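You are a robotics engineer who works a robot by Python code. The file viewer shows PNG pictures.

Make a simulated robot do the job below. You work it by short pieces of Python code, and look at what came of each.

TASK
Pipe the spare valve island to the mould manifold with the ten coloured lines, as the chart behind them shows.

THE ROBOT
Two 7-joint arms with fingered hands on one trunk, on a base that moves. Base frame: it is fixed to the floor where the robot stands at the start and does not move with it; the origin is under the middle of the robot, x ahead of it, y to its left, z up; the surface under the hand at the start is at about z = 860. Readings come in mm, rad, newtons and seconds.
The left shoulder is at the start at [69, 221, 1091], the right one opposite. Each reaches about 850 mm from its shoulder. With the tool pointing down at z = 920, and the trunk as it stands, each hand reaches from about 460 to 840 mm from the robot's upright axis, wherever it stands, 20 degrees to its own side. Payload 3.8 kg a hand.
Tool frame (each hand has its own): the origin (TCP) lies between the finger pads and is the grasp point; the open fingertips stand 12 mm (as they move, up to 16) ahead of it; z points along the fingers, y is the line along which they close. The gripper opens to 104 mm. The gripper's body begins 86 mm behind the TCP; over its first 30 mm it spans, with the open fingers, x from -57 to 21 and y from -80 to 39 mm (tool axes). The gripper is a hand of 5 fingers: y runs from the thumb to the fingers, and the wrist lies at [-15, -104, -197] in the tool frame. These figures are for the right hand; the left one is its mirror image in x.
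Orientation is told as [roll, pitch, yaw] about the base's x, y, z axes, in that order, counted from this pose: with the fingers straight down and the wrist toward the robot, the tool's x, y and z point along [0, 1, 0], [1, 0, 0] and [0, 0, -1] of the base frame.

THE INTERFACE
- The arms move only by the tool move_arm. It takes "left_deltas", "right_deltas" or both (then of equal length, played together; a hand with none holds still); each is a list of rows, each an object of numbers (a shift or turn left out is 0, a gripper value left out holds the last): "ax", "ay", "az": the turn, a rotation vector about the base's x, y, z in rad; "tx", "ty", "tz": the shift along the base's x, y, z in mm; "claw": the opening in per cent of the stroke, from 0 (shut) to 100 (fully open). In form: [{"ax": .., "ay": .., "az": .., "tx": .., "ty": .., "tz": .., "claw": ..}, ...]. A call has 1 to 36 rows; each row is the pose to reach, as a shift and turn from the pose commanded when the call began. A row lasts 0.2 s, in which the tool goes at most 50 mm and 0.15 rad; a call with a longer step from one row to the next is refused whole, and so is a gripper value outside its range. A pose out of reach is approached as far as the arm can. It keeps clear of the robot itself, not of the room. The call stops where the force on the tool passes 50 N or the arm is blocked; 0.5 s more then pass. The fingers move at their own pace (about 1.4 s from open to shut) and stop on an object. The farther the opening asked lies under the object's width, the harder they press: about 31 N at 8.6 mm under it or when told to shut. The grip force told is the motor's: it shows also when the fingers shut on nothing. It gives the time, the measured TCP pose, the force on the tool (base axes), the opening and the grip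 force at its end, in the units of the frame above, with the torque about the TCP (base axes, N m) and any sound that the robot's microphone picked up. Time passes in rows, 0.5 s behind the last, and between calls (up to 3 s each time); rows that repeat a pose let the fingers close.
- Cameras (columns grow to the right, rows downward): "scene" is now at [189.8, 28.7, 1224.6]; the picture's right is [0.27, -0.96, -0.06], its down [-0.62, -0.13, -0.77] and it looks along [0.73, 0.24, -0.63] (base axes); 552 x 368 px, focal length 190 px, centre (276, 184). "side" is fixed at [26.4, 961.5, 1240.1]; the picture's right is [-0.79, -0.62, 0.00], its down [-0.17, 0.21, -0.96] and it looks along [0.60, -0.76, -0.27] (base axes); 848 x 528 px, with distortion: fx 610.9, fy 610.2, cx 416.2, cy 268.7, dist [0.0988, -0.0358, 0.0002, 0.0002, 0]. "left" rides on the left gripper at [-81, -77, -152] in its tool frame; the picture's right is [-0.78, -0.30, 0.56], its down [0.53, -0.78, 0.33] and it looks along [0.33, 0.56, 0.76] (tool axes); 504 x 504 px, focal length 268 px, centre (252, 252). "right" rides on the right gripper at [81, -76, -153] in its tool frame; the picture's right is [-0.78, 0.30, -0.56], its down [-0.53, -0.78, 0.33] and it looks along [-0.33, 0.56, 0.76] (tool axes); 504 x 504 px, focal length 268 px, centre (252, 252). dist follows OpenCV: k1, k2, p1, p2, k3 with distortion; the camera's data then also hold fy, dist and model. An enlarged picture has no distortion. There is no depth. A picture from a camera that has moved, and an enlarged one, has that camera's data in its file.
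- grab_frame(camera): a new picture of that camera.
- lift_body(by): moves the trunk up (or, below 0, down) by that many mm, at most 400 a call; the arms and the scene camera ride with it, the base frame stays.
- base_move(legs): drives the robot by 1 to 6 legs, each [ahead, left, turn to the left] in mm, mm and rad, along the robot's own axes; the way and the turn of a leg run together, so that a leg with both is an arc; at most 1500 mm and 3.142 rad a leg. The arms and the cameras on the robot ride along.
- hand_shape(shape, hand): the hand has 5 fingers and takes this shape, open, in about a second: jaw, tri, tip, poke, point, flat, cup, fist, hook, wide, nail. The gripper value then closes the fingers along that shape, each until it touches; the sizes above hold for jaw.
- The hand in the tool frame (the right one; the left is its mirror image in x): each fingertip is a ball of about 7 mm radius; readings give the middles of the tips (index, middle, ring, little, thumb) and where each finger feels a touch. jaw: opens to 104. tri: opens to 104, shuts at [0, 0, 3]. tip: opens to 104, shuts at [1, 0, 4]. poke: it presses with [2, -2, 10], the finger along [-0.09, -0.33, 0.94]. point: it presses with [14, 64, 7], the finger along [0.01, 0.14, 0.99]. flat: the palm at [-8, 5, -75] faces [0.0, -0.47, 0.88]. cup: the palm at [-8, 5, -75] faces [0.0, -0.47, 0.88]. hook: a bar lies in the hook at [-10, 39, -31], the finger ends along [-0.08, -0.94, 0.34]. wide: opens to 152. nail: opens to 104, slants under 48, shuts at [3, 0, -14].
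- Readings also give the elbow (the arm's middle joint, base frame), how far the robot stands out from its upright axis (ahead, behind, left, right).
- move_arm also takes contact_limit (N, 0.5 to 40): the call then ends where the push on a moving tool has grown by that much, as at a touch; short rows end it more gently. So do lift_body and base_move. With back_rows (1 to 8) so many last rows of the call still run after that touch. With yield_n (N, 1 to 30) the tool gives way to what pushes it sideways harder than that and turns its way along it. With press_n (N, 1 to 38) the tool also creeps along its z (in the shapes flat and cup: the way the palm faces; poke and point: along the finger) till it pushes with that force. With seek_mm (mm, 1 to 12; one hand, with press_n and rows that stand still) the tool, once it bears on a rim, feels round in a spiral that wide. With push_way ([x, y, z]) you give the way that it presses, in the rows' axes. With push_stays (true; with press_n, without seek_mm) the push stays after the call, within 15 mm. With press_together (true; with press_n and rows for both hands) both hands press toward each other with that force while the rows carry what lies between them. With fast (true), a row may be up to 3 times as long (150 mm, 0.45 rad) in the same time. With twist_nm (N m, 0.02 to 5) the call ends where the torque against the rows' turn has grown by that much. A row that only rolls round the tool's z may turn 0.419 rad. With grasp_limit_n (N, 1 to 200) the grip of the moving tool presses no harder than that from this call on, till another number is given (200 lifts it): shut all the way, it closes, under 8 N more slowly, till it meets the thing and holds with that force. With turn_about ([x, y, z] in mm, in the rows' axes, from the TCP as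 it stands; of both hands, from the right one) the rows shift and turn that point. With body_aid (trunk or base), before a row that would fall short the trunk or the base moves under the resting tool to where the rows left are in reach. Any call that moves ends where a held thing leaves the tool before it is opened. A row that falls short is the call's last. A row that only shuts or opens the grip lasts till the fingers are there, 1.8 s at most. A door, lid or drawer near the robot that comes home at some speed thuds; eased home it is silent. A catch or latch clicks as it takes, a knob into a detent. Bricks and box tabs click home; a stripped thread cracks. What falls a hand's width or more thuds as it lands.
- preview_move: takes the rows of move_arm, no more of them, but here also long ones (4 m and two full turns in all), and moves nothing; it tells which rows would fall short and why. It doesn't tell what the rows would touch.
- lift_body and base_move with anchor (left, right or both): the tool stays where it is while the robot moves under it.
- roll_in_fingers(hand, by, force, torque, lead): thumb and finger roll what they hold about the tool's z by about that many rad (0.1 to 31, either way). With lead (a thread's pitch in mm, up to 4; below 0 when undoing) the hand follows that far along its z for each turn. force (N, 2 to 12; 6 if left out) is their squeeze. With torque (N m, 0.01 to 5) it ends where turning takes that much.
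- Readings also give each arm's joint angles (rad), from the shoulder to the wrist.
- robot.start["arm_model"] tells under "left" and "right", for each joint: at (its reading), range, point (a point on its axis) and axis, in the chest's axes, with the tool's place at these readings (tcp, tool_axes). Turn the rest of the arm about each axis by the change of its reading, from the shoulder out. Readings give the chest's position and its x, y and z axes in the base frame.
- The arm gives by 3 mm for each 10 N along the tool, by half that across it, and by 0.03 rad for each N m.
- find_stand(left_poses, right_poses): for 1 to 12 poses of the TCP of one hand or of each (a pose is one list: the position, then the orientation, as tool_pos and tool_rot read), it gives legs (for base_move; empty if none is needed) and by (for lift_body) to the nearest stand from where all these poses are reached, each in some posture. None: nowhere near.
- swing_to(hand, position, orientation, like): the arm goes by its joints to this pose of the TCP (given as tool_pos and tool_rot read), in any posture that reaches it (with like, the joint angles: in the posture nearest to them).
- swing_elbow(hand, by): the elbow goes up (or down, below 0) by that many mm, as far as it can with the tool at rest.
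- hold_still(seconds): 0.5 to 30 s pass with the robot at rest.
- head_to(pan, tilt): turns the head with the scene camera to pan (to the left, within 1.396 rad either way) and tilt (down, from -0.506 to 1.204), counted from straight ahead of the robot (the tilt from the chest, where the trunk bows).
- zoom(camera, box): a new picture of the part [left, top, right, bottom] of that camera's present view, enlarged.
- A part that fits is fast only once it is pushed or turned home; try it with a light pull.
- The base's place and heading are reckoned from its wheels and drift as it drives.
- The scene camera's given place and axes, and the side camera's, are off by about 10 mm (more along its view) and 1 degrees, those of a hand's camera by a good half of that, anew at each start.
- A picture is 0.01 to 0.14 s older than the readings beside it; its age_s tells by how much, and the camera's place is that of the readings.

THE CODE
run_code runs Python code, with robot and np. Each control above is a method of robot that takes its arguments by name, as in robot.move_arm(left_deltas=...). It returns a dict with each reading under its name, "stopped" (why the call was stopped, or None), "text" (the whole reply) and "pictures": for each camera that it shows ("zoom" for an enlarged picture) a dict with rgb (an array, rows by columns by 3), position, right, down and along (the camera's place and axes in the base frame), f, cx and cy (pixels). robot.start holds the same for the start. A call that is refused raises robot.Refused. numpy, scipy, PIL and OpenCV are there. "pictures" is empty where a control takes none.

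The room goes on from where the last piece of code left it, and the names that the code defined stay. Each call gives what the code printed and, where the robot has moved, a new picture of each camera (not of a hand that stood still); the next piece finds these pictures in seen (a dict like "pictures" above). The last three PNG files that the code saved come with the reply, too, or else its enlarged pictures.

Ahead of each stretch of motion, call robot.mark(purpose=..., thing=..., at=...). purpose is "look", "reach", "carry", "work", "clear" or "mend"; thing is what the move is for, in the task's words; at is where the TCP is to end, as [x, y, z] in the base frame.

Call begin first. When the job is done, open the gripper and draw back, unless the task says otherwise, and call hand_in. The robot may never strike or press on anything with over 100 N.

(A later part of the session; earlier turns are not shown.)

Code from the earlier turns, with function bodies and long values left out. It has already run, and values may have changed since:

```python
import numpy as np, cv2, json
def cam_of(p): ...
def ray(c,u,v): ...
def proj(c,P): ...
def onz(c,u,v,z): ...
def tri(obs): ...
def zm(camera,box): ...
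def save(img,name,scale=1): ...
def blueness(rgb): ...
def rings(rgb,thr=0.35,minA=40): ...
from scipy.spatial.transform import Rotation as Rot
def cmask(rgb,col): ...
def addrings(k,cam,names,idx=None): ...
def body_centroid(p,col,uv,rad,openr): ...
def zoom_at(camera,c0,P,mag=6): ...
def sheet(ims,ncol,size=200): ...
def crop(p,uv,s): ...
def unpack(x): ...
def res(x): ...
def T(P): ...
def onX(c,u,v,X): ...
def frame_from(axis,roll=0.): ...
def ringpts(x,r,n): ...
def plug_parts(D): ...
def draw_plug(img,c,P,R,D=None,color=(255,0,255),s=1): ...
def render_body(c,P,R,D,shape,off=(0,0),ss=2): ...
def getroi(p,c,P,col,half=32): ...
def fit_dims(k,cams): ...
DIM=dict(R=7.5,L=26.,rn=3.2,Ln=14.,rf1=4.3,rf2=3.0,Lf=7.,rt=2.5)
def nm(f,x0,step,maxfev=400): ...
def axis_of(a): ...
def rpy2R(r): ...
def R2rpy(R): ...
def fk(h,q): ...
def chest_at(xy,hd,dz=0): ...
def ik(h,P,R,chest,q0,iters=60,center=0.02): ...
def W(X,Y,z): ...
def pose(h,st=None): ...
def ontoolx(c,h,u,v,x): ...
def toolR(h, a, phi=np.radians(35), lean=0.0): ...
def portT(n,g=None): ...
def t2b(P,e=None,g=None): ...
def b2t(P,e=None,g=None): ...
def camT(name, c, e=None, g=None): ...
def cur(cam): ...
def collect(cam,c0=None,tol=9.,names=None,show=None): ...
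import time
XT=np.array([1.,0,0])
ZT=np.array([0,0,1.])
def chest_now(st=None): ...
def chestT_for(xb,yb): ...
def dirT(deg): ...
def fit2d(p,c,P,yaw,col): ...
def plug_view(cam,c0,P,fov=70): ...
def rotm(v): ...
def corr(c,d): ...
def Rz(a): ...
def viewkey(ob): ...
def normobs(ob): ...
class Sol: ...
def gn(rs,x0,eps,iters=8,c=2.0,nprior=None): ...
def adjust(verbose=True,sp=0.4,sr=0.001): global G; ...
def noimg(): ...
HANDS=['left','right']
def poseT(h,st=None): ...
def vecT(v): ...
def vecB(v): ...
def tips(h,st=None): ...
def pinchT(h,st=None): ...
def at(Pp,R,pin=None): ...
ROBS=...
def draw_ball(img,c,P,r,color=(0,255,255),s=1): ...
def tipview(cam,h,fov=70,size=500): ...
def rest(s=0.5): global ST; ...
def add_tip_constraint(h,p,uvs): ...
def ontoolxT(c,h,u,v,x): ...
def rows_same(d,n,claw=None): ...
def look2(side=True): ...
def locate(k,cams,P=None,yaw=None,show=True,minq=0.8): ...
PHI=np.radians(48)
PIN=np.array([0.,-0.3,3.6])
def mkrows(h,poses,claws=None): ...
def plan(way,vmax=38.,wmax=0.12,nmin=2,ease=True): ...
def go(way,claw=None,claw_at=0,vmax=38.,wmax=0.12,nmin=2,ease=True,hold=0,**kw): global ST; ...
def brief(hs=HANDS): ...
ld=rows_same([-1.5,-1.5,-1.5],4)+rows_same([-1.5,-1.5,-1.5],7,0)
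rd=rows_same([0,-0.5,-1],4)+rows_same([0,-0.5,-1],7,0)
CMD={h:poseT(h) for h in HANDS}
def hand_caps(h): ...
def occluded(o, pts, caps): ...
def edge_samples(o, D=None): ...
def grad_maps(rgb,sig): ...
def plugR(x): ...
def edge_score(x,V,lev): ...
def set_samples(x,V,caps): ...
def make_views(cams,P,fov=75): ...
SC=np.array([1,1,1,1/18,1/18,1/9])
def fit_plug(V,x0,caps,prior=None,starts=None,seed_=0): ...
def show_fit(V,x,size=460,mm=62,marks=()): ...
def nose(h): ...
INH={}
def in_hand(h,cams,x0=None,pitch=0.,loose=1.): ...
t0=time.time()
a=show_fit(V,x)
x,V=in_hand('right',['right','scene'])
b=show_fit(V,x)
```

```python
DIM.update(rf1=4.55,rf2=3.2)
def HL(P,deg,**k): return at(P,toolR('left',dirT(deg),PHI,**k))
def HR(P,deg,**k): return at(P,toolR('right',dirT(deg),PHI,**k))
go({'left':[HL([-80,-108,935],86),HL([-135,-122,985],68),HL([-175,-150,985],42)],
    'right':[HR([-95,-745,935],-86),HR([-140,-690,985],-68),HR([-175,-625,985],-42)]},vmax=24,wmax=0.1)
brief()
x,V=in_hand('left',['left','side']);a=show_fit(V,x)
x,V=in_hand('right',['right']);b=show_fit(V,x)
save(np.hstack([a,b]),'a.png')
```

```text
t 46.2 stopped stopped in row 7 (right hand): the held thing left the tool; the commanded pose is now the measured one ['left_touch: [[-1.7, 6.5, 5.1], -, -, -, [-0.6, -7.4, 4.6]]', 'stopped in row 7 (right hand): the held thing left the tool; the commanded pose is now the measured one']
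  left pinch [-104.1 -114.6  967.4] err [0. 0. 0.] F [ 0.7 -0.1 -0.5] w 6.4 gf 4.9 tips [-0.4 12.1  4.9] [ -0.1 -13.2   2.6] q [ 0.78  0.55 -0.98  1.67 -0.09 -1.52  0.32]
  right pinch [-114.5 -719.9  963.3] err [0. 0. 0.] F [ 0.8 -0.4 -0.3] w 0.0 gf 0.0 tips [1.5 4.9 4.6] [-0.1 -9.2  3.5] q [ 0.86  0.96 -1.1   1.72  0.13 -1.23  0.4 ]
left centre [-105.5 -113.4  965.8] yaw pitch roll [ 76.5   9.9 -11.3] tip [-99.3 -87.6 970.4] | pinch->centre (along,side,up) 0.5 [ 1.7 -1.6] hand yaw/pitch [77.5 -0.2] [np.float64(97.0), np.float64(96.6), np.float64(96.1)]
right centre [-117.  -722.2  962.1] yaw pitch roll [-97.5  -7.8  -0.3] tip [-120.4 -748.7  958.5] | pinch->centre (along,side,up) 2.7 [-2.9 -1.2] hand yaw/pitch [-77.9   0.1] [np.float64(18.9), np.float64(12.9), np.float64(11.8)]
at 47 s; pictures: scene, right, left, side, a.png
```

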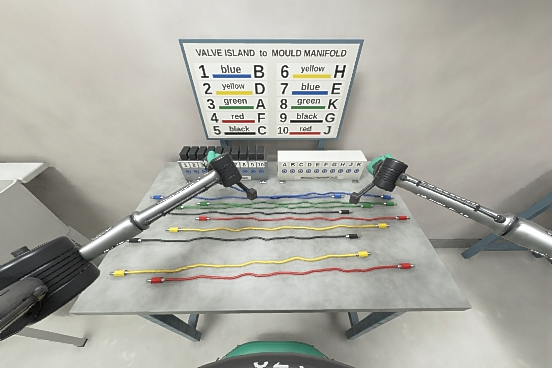

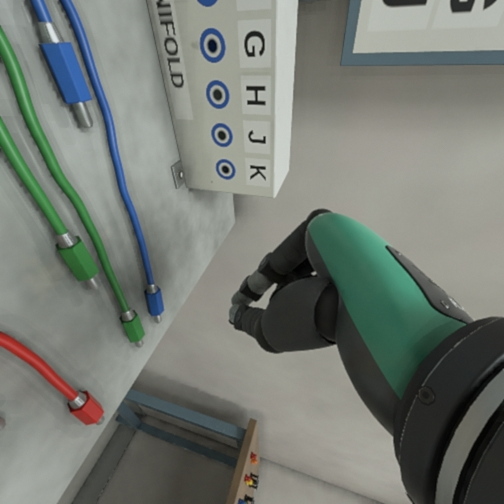

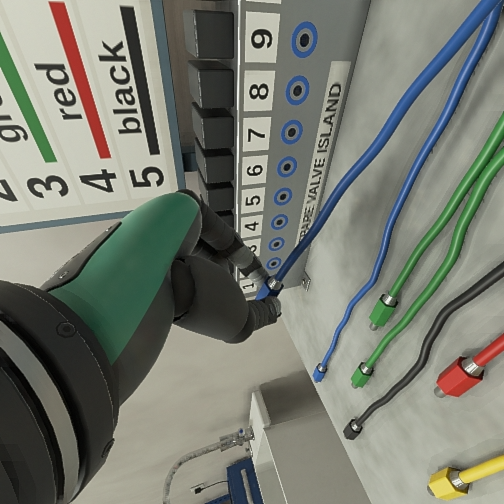

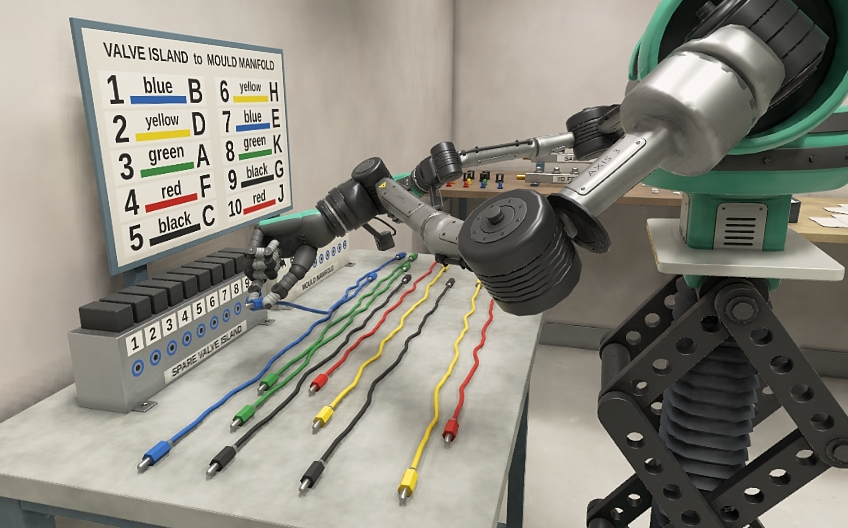

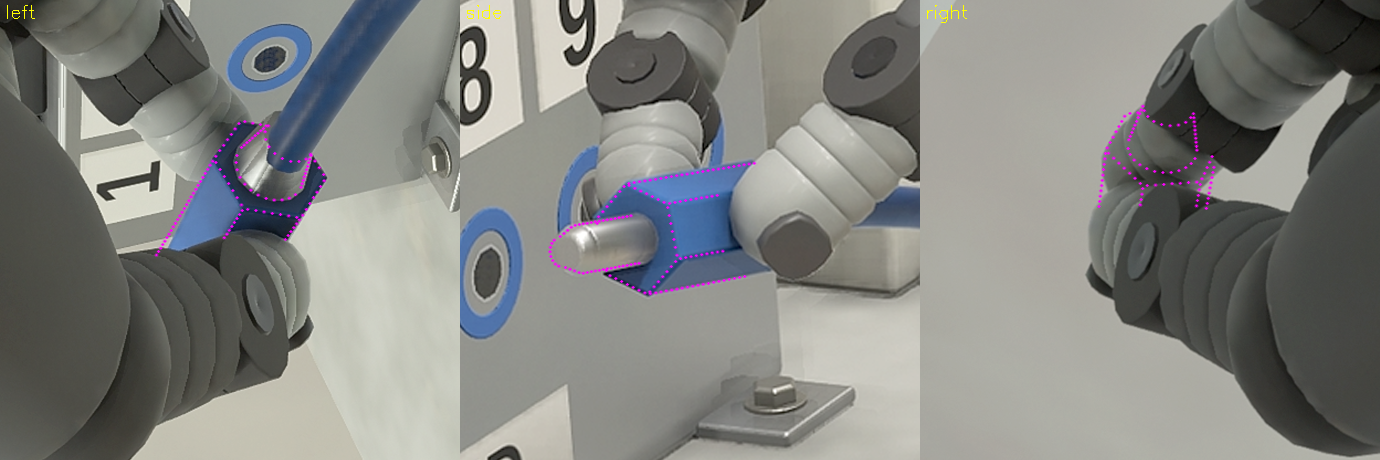

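```python
for cam in ['left','right']:
    o=collect(cam,tol=6);print(cam,[x[3] for x in o]);ROBS+=o
adjust(2)
x,V=in_hand('left',['left'],loose=1.5);a=show_fit(V,x)
x,V=in_hand('left',['side'],loose=1.5);b=show_fit(V,x)
x,V=in_hand('left',['left','side'],loose=1.5);c=show_fit(V,x)
save(np.vstack([np.hstack([a,b]),c]),'a.png',1.3)
```

```text
left ['2', '3', '4', '5', '6', '7', '8', '9']
right ['G', 'H', 'J', 'K']
rms 0.41 n 183 84
scene [-2.2959  4.7164 -3.4973  0.0133 -0.0008 -0.0062] [0.7453 0.7857 0.6264 0.001  0.001  0.0009]
side [ 4.9649 -5.3484 13.7427 -0.0064 -0.005  -0.003 ] [1.4296 0.8601 1.0066 0.0011 0.0015 0.0014]
left [-9.0119  5.3128 -8.5121 -0.0047  0.0011 -0.0016] [0.4535 0.4696 0.5721 0.0011 0.0009 0.0008]
right [ 5.3325 -1.3411 -8.8498  0.0098  0.0056  0.0054] [0.4834 0.598  0.5585 0.0014 0.0011 0.0012]
pitch gap zp zb [ 31.96 379.51 910.22 867.47] [0.02 0.26 0.46 0.5 ]
ep [739.8395 608.1789   0.3956 727.2619 616.1363   0.4145] [0.9   0.56  0.001 0.681 0.531 0.001]
('scene', 0) 40 [-0.03  0.06 -0.27] [-0.06 -0.05  0.18] rms 0.34
('side', 0) 39 [ 0.02 -0.02  0.01] [-0.04 -0.03 -0.02] rms 0.17
('right', 0) 22 [-0.05 -0.38 -0.12] [ 1.94 -0.42 -0.37] rms 0.25
('left', 0) 27 [ 0.08  0.31 -0.13] [-0.55  0.55 -0.65] rms 0.28
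('scene', 0) 20 [-0.03 -0.03  0.03] [ 0.16 -0.14 -0.16] rms 0.15
('left', 0) 20 [ 0.09 -0.11  0.29] [0.57 0.37 0.25] rms 0.18
('right', 0) 13 [ 0.11 -0.03  0.01] [-0.12  0.37  0.69] rms 0.08
('left', 0) 13 [-0.35 -0.16 -0.11] [ 0.41 -1.14  1.23] rms 0.12
('scene', 1) 31 [ 0.05 -0.01  0.23] [-0.03  0.18 -0.06] rms 0.19
('left', 1) 13 [-0.03  0.11 -0.35] [-0.33 -0.02 -0.14] rms 0.21
('right', 1) 6 [-0.4   1.31  0.03] [-2.19 -0.68 -0.25] rms 0.39
('left', 1) 7 [ 0.23 -0.06  0.64] [-0.04  0.27 -0.24] rms 0.31
('right', 1) 4 [-0.45 -0.52  0.26] [ 0.36 -0.28 -0.  ] rms 0.51
('left', 1) 8 [-0.38  0.1  -0.21] [-0.31 -0.43 -0.28] rms 0.15
('right', 1) 4 [ 0.39 -0.17 -0.11] [0.33 0.6  0.18] rms 0.19
left centre [-110.7 -117.3  967.9] yaw pitch roll [ 82.5  13.4 -12.4] tip [-107.3  -91.2  974.2] | pinch->centre (along,side,up) -3.2 [5.5 0.5] hand yaw/pitch [77.5 -0.2] [np.float64(56.3), np.float64(54.3), np.float64(50.5)]
left centre [-105.1 -112.7  965. ] yaw pitch roll [66.7  7.6 -6.9] tip [-94.5 -88.1 968.6] | pinch->centre (along,side,up) 1.3 [ 1.  -2.4] hand yaw/pitch [77.5 -0.2] [np.float64(49.7), np.float64(25.9), np.float64(21.9)]
left centre [-105.  -111.5  964.9] yaw pitch roll [ 78.   12.  -11.5] tip [-99.5 -85.7 970.6] | pinch->centre (along,side,up) 2.5 [ 1.1 -2.4] hand yaw/pitch [77.5 -0.2] [np.float64(95.3), np.float64(95.1), np.float64(94.9)]
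at 47 s; pictures: a.png
```

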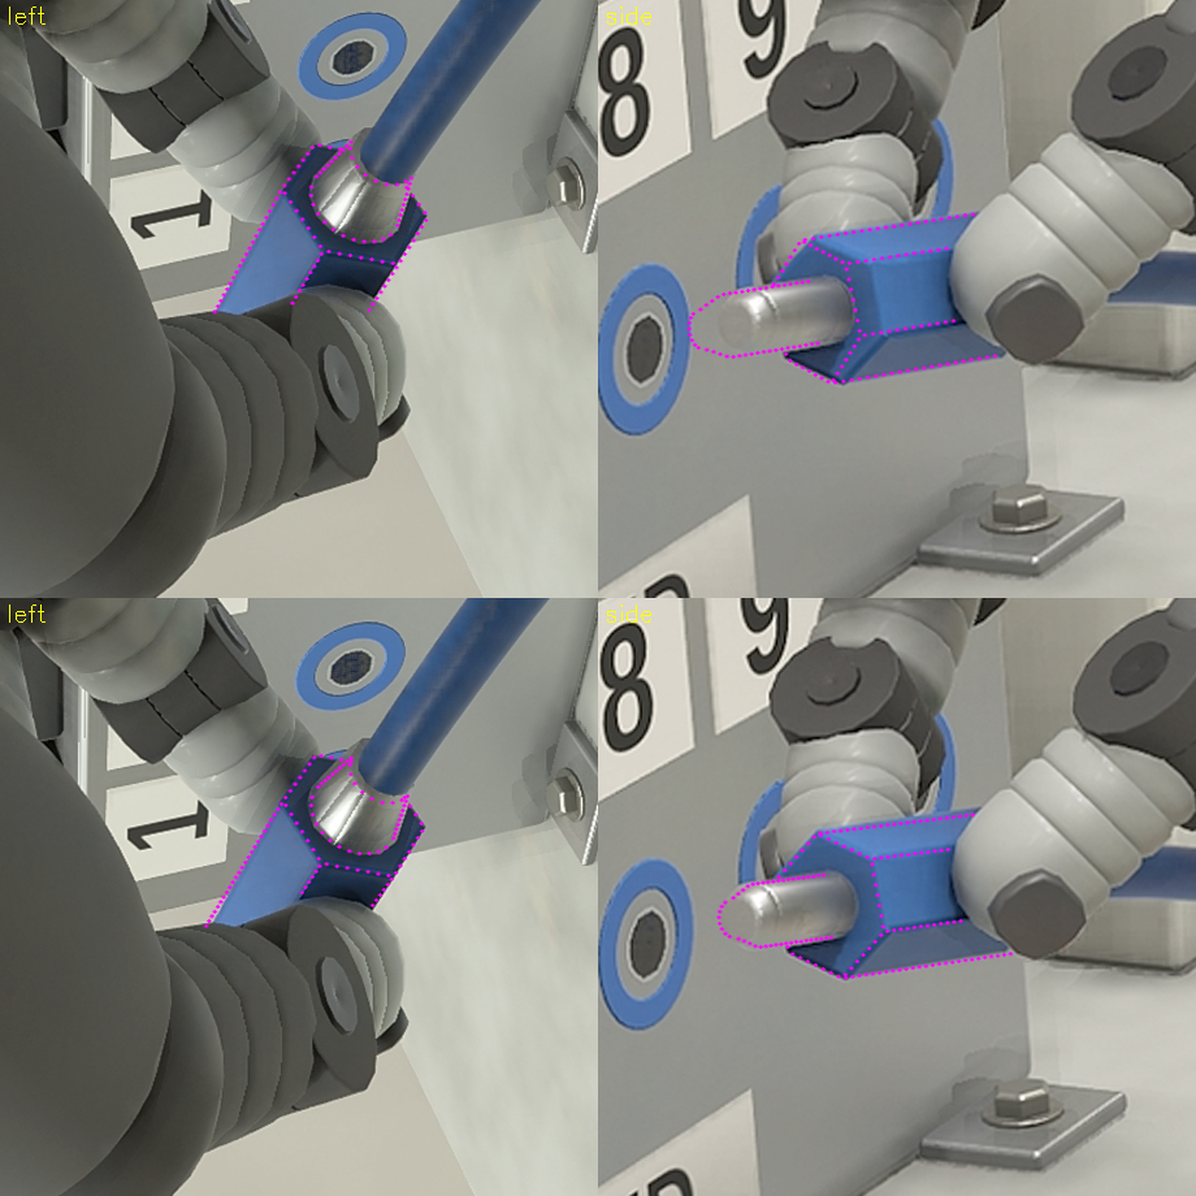

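```python
def shifted(v,d):
    c=dict(v['c0']);c['cx']=c['cx']+d[0]*v['pxmm'];c['cy']=c['cy']+d[1]*v['pxmm'];return c
def gn_edges(V,x,caps,prior,sched,soff=0.5):
    z=np.r_[x,np.zeros(2*len(V))]
    for it,w in enumerate(sched):
        for i,v in enumerate(V): v['c']=shifted(v,z[6+2*i:8+2*i])
        if it%3==0: set_samples(z[:6],V,caps)
        R=plugR(z);A=[];b=[];lev=1 if w>0.9 else 2
        E=np.eye(6)*SC*0.01
        for i,v in enumerate(V):
            pts,tan,wt=v['S'];c=v['c']
            if len(pts)<3: continue
            P=z[:3]+pts@R.T;uv=proj(c,P);t=proj(c,P+tan@R.T*.2)-uv;ln=np.linalg.norm(t,axis=1);t/=ln[:,None]+1e-9;n=np.c_[-t[:,1],t[:,0]]
            ds=np.linspace(-1.6*w,1.6*w,33);q=uv[:,None]+n[:,None]*ds[None,:,None]*v['pxmm']-.5
            g=cv2.remap(v['g'][lev],q[...,0].astype(np.float32),q[...,1].astype(np.float32),cv2.INTER_LINEAR)
            tx,ty=t[:,:1],t[:,1:]
            m=np.sqrt(np.maximum(g[...,0]*ty**2-2*g[...,1]*tx*ty+g[...,2]*tx**2,0))-.7*np.sqrt(np.maximum(g[...,0]*tx**2+2*g[...,1]*tx*ty+g[...,2]*ty**2,0))
            m=np.maximum(m,0);pk=np.zeros_like(m,bool);pk[:,1:-1]=(m[:,1:-1]>=m[:,2:])&(m[:,1:-1]>m[:,:-2])
            sc=pk*m/(m+.35)*np.exp(-ds**2/(2*w*w));j=sc.argmax(1);d=ds[j];mm=m[np.arange(len(j)),j]*(sc.max(1)>0)
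            W_=v['w']*wt*np.minimum(ln/(.2*v['pxmm']),1)*mm/(mm+.35)/(1+(d/(.5*w))**2)
            J=np.zeros((len(pts),len(z)))
            for k in range(6):
                y=z[:6]+E[k];J[:,k]=((proj(c,y[:3]+pts@plugR(y).T)-uv)*n).sum(1)/v['pxmm']/E[k,k]
            J[:,6+2*i:8+2*i]=n
            s=np.sqrt(W_)/0.4;A.append(J*s[:,None]);b.append(d*s)
        r=prior(z[:6]);Jp=np.zeros((len(r),len(z)))
        for k in range(6): Jp[:,k]=(prior(z[:6]+E[k])-r)/E[k,k]
        A.append(Jp);b.append(-r)
        Jo=np.zeros((2*len(V),len(z)));Jo[:,6:]=np.eye(2*len(V))/soff;A.append(Jo);b.append(-z[6:]/soff)
        A=np.vstack(A);b=np.concatenate(b);H=A.T@A
        z=z+np.linalg.solve(H+np.diag(np.r_[.05/SC**2,np.zeros(2*len(V))]),A.T@b)
    for i,v in enumerate(V): v['c']=shifted(v,z[6+2*i:8+2*i])
    set_samples(z[:6],V,caps)
    return z,edge_score(z[:6],V,2)-0.5*(prior(z[:6])**2).sum()-0.5*((z[6:]/soff)**2).sum(),np.linalg.inv(H)
def fit_plug(V,x0,caps,prior,n=24,spread=1.,soff=0.5):
    rng=np.random.default_rng(0)
    for v in V: v.setdefault('c0',v['c'])
    res_=[gn_edges(V,x0+(i>0)*rng.normal(size=6)*np.array([1.2,1.2,1.2,.08,.1,.25])*spread,caps,prior,[2,1.6,1.2,1,.8,.6],soff) for i in range(n)]
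    res_.sort(key=lambda r:-r[1])
    res_=[gn_edges(V,r[0][:6],caps,prior,[1.2,1,.8,.6,.5,.45,.4,.4,.35],soff) for r in res_[:5]];res_.sort(key=lambda r:-r[1])
    z=res_[0][0]
    for i,v in enumerate(V): v['c']=shifted(v,z[6+2*i:8+2*i])
    z[5]=(z[5]+np.pi/6)%(np.pi/3)-np.pi/6;set_samples(z[:6],V,caps)
    return z,[int(r[1]) for r in res_],res_[0][2]
def in_hand(h,cams,x0=None,pitch=0.,loose=1.,fresh=False,local=False):
    P,R=poseT(h);pin=P+R@PIN;n=nose(h)
    if x0 is None:
        if h in INH and not fresh:
            c_,Rp=INH[h];a=R@Rp[:,0];c_=P+R@c_;F=frame_from(a).T@R@Rp;roll=np.arctan2(F[2,1],F[1,1])
        else:
            a=n;c_=pin+a*2-[0,0,2.];roll=0
        x0=np.r_[c_,np.arctan2(a[1],a[0]),np.arcsin(a[2])+pitch,roll]
    V=make_views(cams,x0[:3]);caps=hand_caps('left')+hand_caps('right')
    if local: [localize(v) for v in V]
    F0=plugR(x0)
    def pr(x):
        a=plugR(x)[:,0];q=x[:3]+a*((pin-x[:3])@a)-pin
        return np.r_[F0.T@(x[:3]-x0[:3])/(3*loose),(x[3:5]-x0[3:5])/(.2*loose),(q@R[:,1]+0.5)/1.5]
    z,sc,C=fit_plug(V,x0,caps,pr,spread=loose);x=z[:6];Rp=plugR(x)
    INH[h]=(R.T@(x[:3]-P),R.T@Rp);F=frame_from(n)
    print(h,'centre',np.round(x[:3],1),'ypr',np.round(np.degrees(x[3:]),1),'tip',np.round(x[:3]+Rp[:,0]*27,1),'| pinch->c',np.round(Rp.T[0]@(x[:3]-pin),1),np.round(F.T[1:]@(x[:3]-pin),1),'hand y/p',np.round(np.degrees([np.arctan2(n[1],n[0]),np.arcsin(n[2])]),1),sc,'off',np.round(z[6:],1))
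    return x,V
t0=time.time()
x,V=in_hand('left',['left','side'],loose=1.3);c=show_fit(V,x)
save(c,'a.png',1.3);print(time.time()-t0)
```

```text
left centre [-105.  -111.3  965. ] ypr [ 79.1  11.6 -10. ] tip [-100.   -85.3  970.4] | pinch->c 2.7 [ 1.2 -2.4] hand y/p [77.5 -0.2] [103, 96, 95, 87, 78] off [ 0.3  0.1 -0.2 -0.2]
7.015783786773682
at 47 s; pictures: a.png
```

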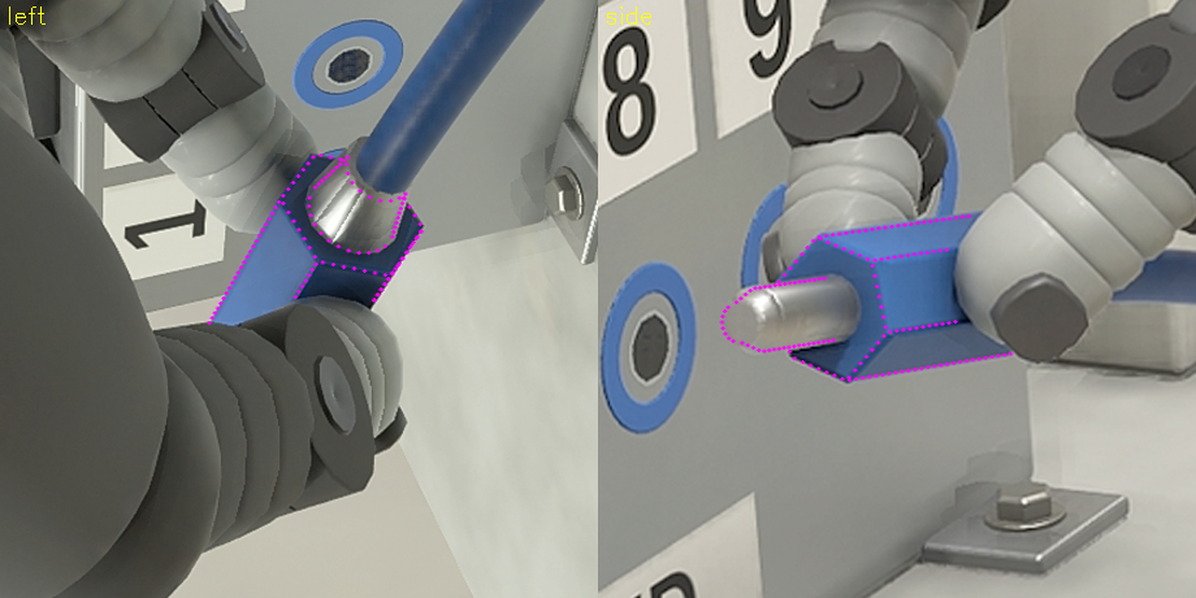

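```python
o=locate((0,'R'),['scene','right'],[-95,-752,867.5])
DIM.update(rn=3.05,rtip=2.1)
def hand_for_plug(h,tip,yaw=0.,pitch=0.,lean=0.):
    # hand pose that puts the held plug's nipple tip at tip with that axis; the pinch line stays level but for lean
    c_,Rp=INH[h];a_t=Rp[:,0];a=np.array([np.cos(yaw)*np.cos(pitch),np.sin(yaw)*np.cos(pitch),np.sin(pitch)])
    y_t=np.array([0,1.,0]);y_t=y_t-a_t*(a_t@y_t);y_t/=np.linalg.norm(y_t)
    s=np.cross(ZT,a);s/=np.linalg.norm(s);y=(-s if h=='left' else s);y=Rot.from_rotvec(a*lean).apply(y)
    R=np.stack([a,y,np.cross(a,y)],1)@np.stack([a_t,y_t,np.cross(a_t,y_t)],1).T
    return np.asarray(tip,float)-R@(c_+27*a_t),R
p7=portT('7');print(p7)
robot.mark(purpose='carry',thing='blue line',at=t2b(p7-20*XT).tolist())
fin=hand_for_plug('left',p7+[-16,0,1],0,np.radians(4))
go({'left':[HL([-108,-158,952],42),fin]},vmax=16,wmax=0.09,hold=1)
brief()
x,V=in_hand('left',['left','side'],loose=1.5);save(show_fit(V,x,marks=[p7],mm=75),'a.png',1.3)
```

```text
(0, 'R') scene [-102.5 -760.6  867.5] -100.5 0.94
   (0, 'R') right [-103.4 -759.3  867.5] -99.5 0.89
   tri [-101.7 -761.6  866.1]
[   0.         -191.74336431  910.21546787]
t 50.4 stopped stopped in row 15 (left hand): the held thing left the tool; the commanded pose is now the measured one ['stopped in row 15 (left hand): the held thing left the tool; the commanded pose is now the measured one']
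  left pinch [ -85.2 -180.1  932.2] err [0. 0. 0.] F [ 0.2  0.7 -0.7] w 0.0 gf 3.2 tips [-1.8  3.9  4.3] [ 0.5 -7.6  2.8] q [ 0.92  0.89 -1.23  1.68  0.73 -0.5  -0.54]
  right pinch [-116.5 -719.9  964.9] err [-2.  -0.   1.6] F [ 0.2  1.  -0.4] w 0.0 gf 5.0 tips [2.1 4.3 4.1] [-0.2 -7.1  2.3] q [ 0.86  0.96 -1.1   1.73  0.13 -1.23  0.4 ]
left centre [ -82.6 -179.2  934.6] ypr [ 23.3  19.8 -15.4] tip [ -59.3 -169.2  943.8] | pinch->c 3.4 [0.1 2.6] hand y/p [15.6 -3.1] [18, 16, 16, 15, 14] off [-0.  -0.1 -0.  -0.1]
at 50 s; pictures: scene, left, side, a.png
```

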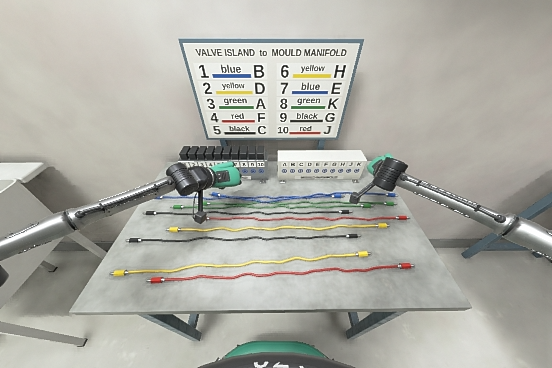

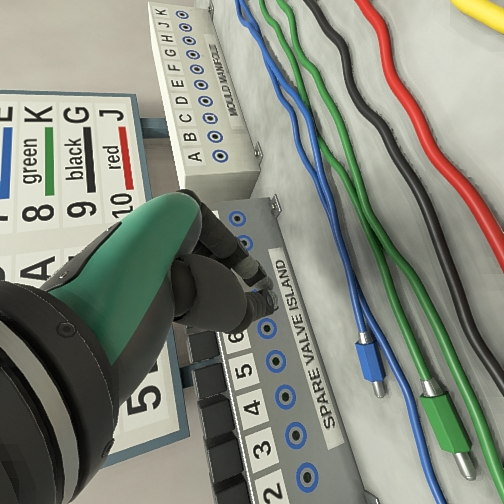

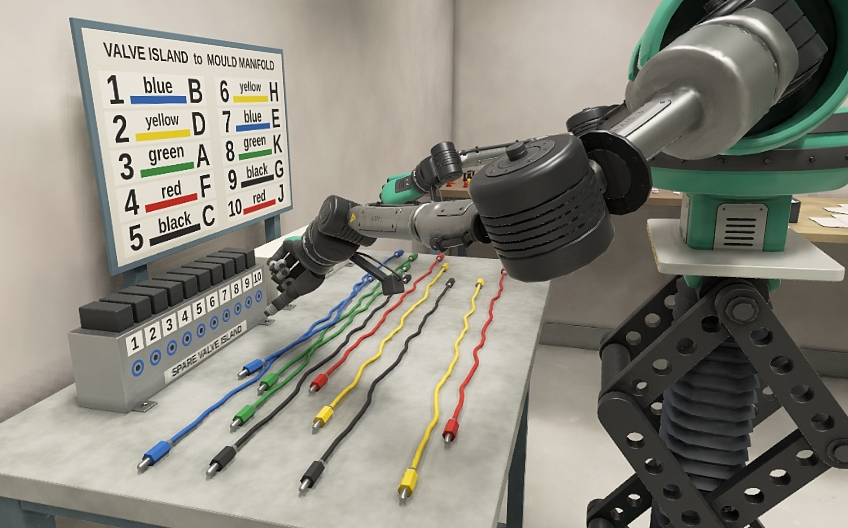

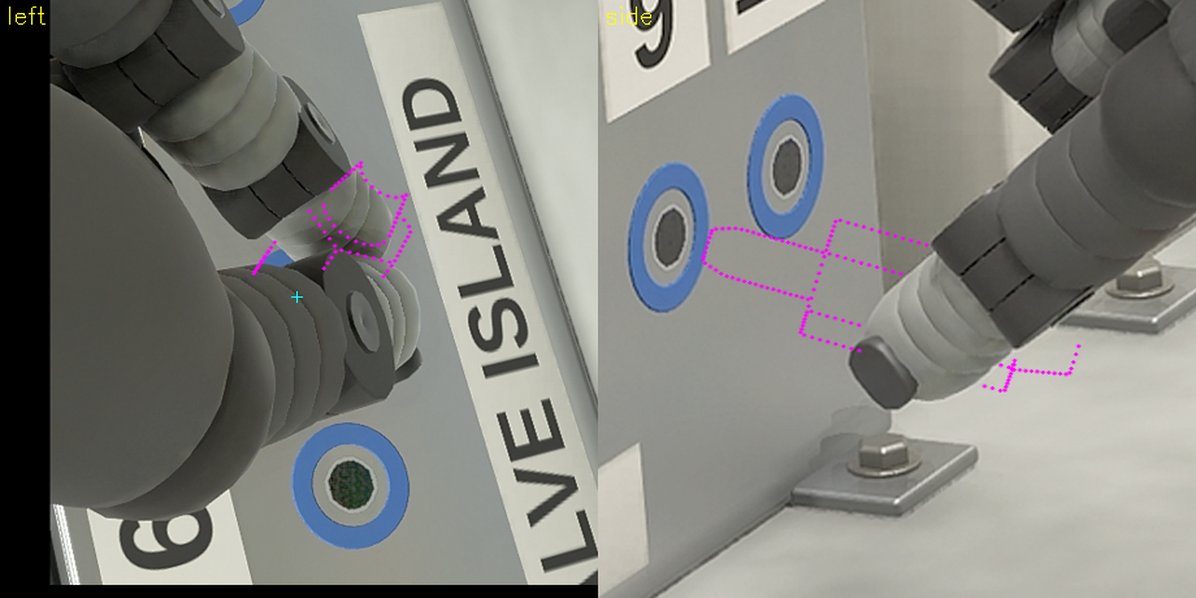

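```python
def ortho(x0=-430,x1=10,y0=-830,y1=150,res=0.65,z=864.,grid=True,tiles=None):
    c0=cam_of(cur('scene'));ct=camT('scene',c0)
    xs=np.arange(x1,x0,-res);ys=np.arange(y1,y0,-res);X,Y=np.meshgrid(xs,ys,indexing='ij');Pw=np.stack([X,Y,np.full_like(X,z)],-1)
    out=np.zeros(X.shape+(3,),np.uint8);uv=proj(ct,Pw)
    l,r,t,b=uv[...,0].min(),uv[...,0].max(),uv[...,1].min(),uv[...,1].max();w,h=110,110*368/552
    for u in np.arange(max(l-2,0),min(r,552),w-4):
        for v in np.arange(max(t-2,0),min(b,368),h-4):
            uu,vv=min(u,552-w),min(v,368-h)
            if not ((uv[...,0]>uu)&(uv[...,0]<uu+w)&(uv[...,1]>vv)&(uv[...,1]<vv+h)).any(): continue
            p=zm('scene',[uu,vv,uu+w,vv+h]);q=proj(camT('scene',cam_of(p)),Pw)-.5
            m=(q[...,0]>2)&(q[...,0]<549)&(q[...,1]>2)&(q[...,1]<365)
            im=cv2.remap(p['rgb'],q[...,0].astype(np.float32),q[...,1].astype(np.float32),cv2.INTER_LINEAR);out[m]=im[m]
    raw=out.copy()
    if grid:
        for x in np.arange(np.ceil(x0/50)*50,x1,50):
            i=int((x1-x)/res);cv2.line(out,(0,i),(12,i),(255,0,255),1);cv2.putText(out,str(int(x)),(14,i+4),0,.4,(160,0,160),1)
            for y in np.arange(np.ceil(y0/50)*50,y1,50): cv2.circle(out,(int((y1-y)/res),i),1,(255,0,255),-1)
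        for y in np.arange(np.ceil(y0/50)*50,y1,50):
            j=int((y1-y)/res);cv2.putText(out,str(int(y)),(j-14,out.shape[0]-4),0,.4,(160,0,160),1)
    return out
save(ortho(),'a.png')
a=zm('side',[200,300,360,420]);b=zm('right',[60,200,260,400]);c=zm('left',[300,250,504,454])
save(a['rgb'],'b.png');save(np.hstack([c['rgb'],b['rgb']]),'c.png')
```

```text
at 50 s; pictures: a.png, b.png, c.png
```

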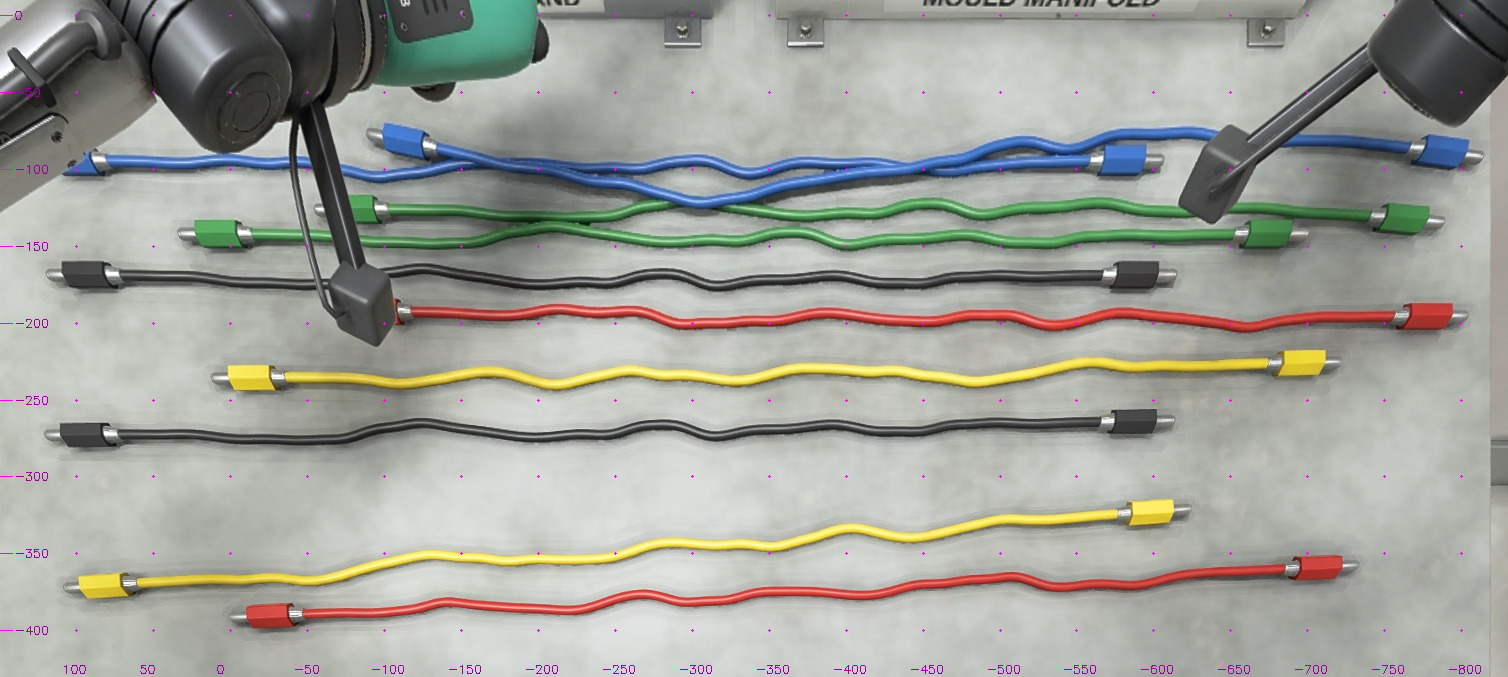

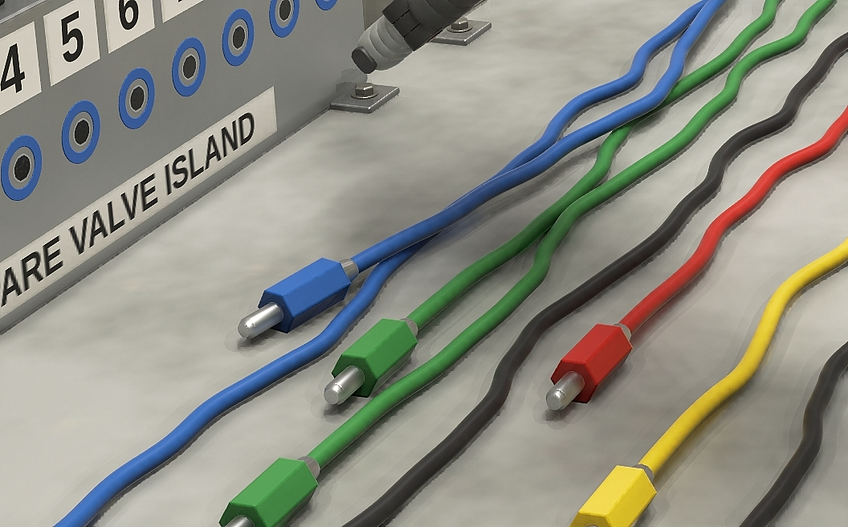

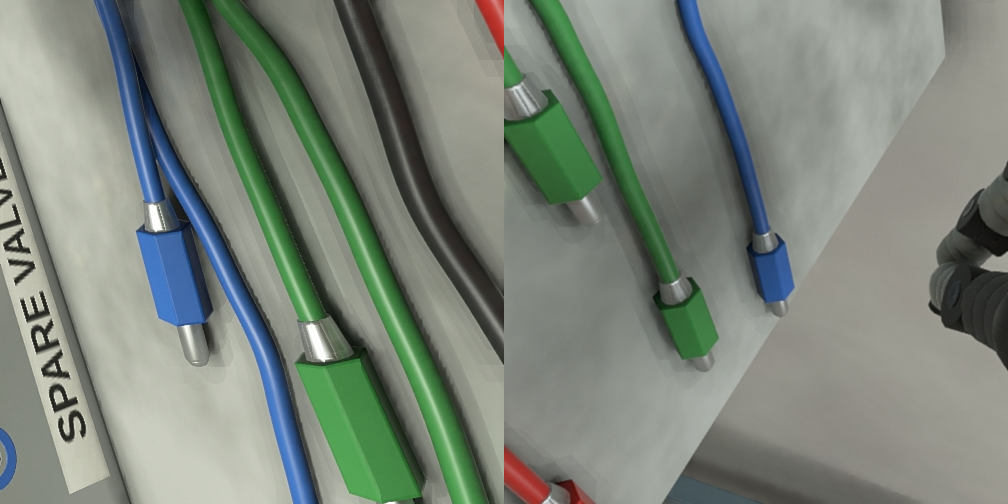

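```python
o=locate((0,'R'),['scene','right'],[-91,-785,867.5],np.radians(-95))
o2=locate((0,'L'),['scene','left','side'],[-84,-113,867.5],np.radians(75))
PHI=np.radians(45)
def leanR(h,deg,lam):
    # lam>0: the hand leans toward its thumb side
    return toolR(h,dirT(deg),PHI,lean=np.radians(lam)*(1 if h=='right' else -1))
R=leanR('right',-95,9);print('thumb side (-y) dir',-R[:,1],'cam',R@[81,-76,-153])
R=leanR('left',75,9);print('thumb side (-y) dir',-R[:,1],'cam',R@[-81,-76,-153])
noimg()
```

```text
(0, 'R') scene [ -91.8 -782.8  867.5] -97.5 0.92
   (0, 'R') right [ -92.7 -781.6  867.5] -97.2 0.89
   tri [ -91.2 -783.5  866.4]
   (0, 'L') scene [ -85.  -115.4  867.5] 77.4 0.95
   (0, 'L') left [ -86.9 -115.2  867.5] 79.8 0.92
   (0, 'L') side [ -85.2 -117.8  867.5] 78.4 0.94
   tri [ -86.5 -115.6  868.3]
thumb side (-y) dir [-0.98392989  0.08608271 -0.15643447] cam [-68.29165798 172.06977441  38.39586154]
thumb side (-y) dir [-0.95403368  0.25563255 -0.15643447] cam [-123.02449597 -138.33557463   38.39586154]
at 50 s; pictures: a.png
```

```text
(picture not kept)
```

```python
gR=np.array([-91.7,-780.5,0]);RR=leanR('right',-97.3,9)
robot.mark(purpose='mend',thing='blue line',at=t2b(gR+[0,0,870]).tolist())
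CMD['right']=poseT('right')
go({'right':[at(gR+[-2,3,895],RR),at(gR+[0,0,874.5],RR)]},claw={'right':24},vmax=[22,8],hold=1,grasp_limit_n=6)
brief(['right'])
rd=rows_same([0,0,-3],6)
ST=robot.move_arm(right_deltas=rd,press_n=8,push_way=[0,0,-1]);CMD['right']=poseT('right');brief(['right'])
a=tipview('right','right')[2]
ST=robot.move_arm(right_deltas=rows_same([0,0,0],8,0),grasp_limit_n=7,press_n=8,push_way=[0,0,-1]);CMD['right']=poseT('right');brief(['right'])
INH.pop('right',None)
x,V=in_hand('right',['right']);b=show_fit(V,x,size=504)
save(np.hstack([a,b]),'a.png',1.4)
```

```text
t 52.4 stopped None []
  right pinch [ -92.1 -779.1  873.2] err [-0.4  1.4 -1.3] F [-0.3  0.1  0.5] w 26.0 gf 0.0 tips [ 0.4 18.4  3.8] [ -0.4 -20.6   1.8] q [ 0.79  0.73 -1.08  1.24 -0.11 -1.16  0.77]
t 54.2 stopped None ['left_mean force: [-0.02, -0.03, -0.03]', 'right_mean force: [-0.55, 0.57, 7.58]', 'right_touch: [-, -, -, -, [1.3, -23.4, 12.0]]']
  right pinch [ -90.3 -778.7  869.3] err [0. 0. 0.] F [-0.7 -0.3  9.3] w 24.5 gf 0.1 tips [ 0.4 18.4  3.8] [ -2.6 -18.7   3.4] q [ 0.79  0.71 -1.08  1.22 -0.12 -1.15  0.77]
t 57.1 stopped None ['left_mean force: [-0.13, 0.04, 0.0]', 'right_mean force: [-0.33, -0.86, 7.43]', 'right_touch: [[0.5, 7.3, 5.4], -, -, -, [-2.2, -9.5, 6.0]]']
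  right pinch [ -92.  -779.7  868.4] err [0. 0. 0.] F [ 0.3 -0.3  7.6] w 9.1 gf 7.5 tips [ 0.5 10.8  4.2] [ -4.8 -13.4   2.9] q [ 0.78  0.71 -1.08  1.22 -0.13 -1.15  0.78]
right centre [ -93.3 -780.   867.3] ypr [-95.4  -0.3  -0.4] tip [ -95.9 -806.9  867.2] | pinch->c 0.4 [-1.2 -1.1] hand y/p [-97.5   0.3] [50, 50, 50, 50, 50] off [-0.   0.1]
at 57 s; pictures: scene, right, side, a.png
```

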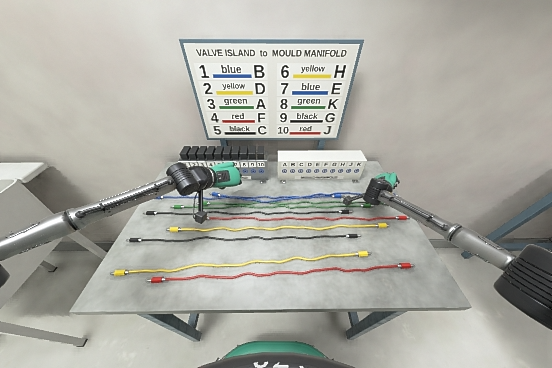

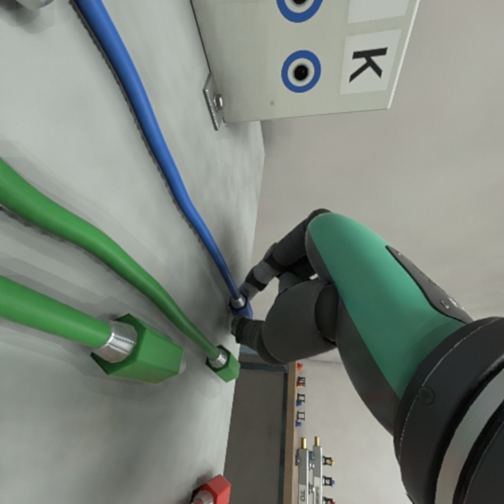

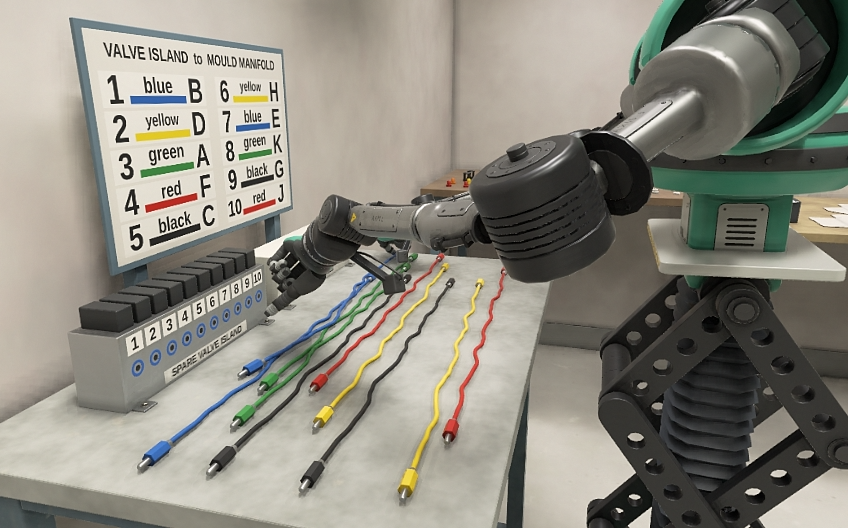

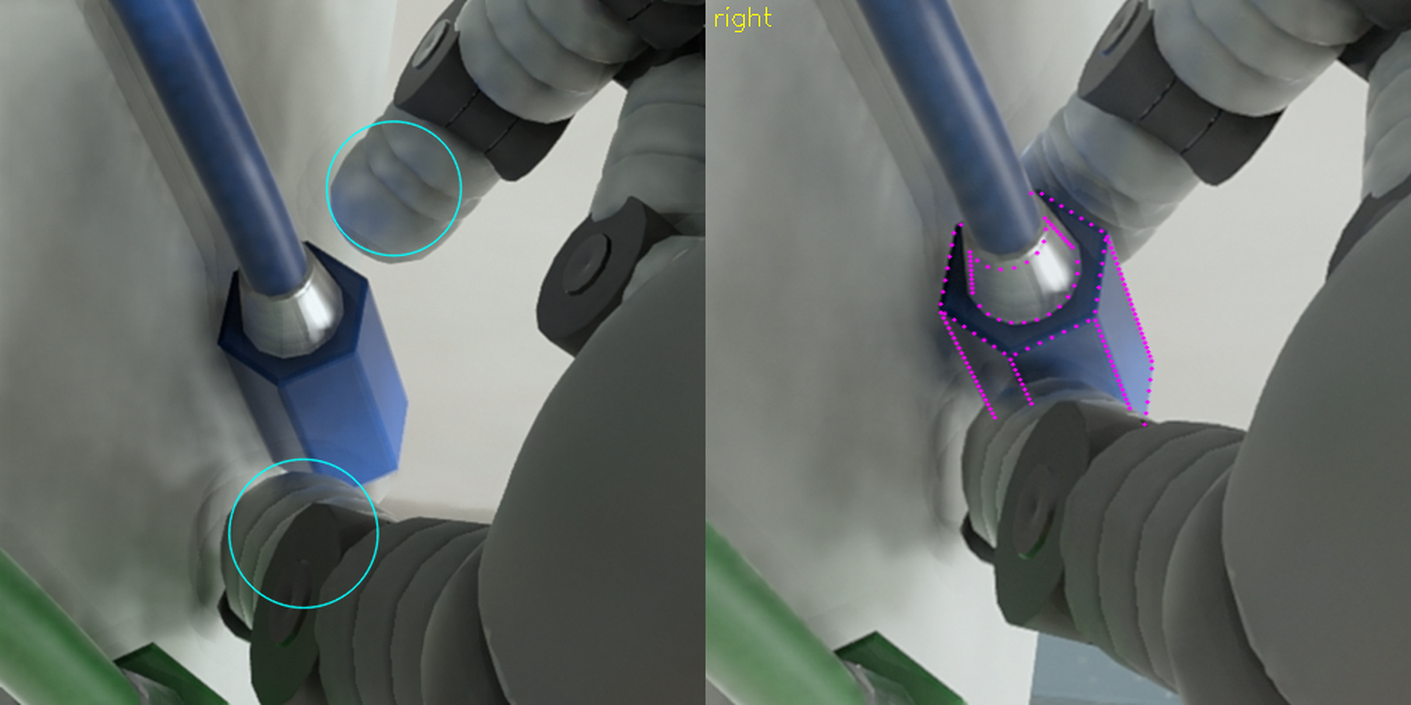

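```python
go({'right':[(CMD['right'][0]+[0,0,14],CMD['right'][1])]},vmax=4,hold=1)
brief(['right'])
x,V=in_hand('right',['right'],loose=1.5);b=show_fit(V,x,size=504);a=tipview('right','right')[2]
save(np.hstack([a,b]),'a.png',1.4)
```

```text
t 59.6 stopped None ['right_touch: [[2.9, 1.4, 3.8], -, -, -, -]']
  right pinch [ -92.7 -779.4  878.1] err [-0.6  0.3 -4.2] F [-0.3  0.7  2. ] w 5.9 gf 5.1 tips [2.1 5.5 3.2] [-0.7 -7.3  2.2] q [ 0.79  0.73 -1.07  1.25 -0.11 -1.17  0.76]
right centre [ -93.2 -780.5  873. ] ypr [-108.7   -5.4   24.8] tip [-101.8 -805.9  870.4] | pinch->c 1.6 [-0.4 -5.2] hand y/p [-97.5   0. ] [20, 18, 16, 13, 13] off [-0.1  0. ]
at 60 s; pictures: scene, right, side, a.png
```

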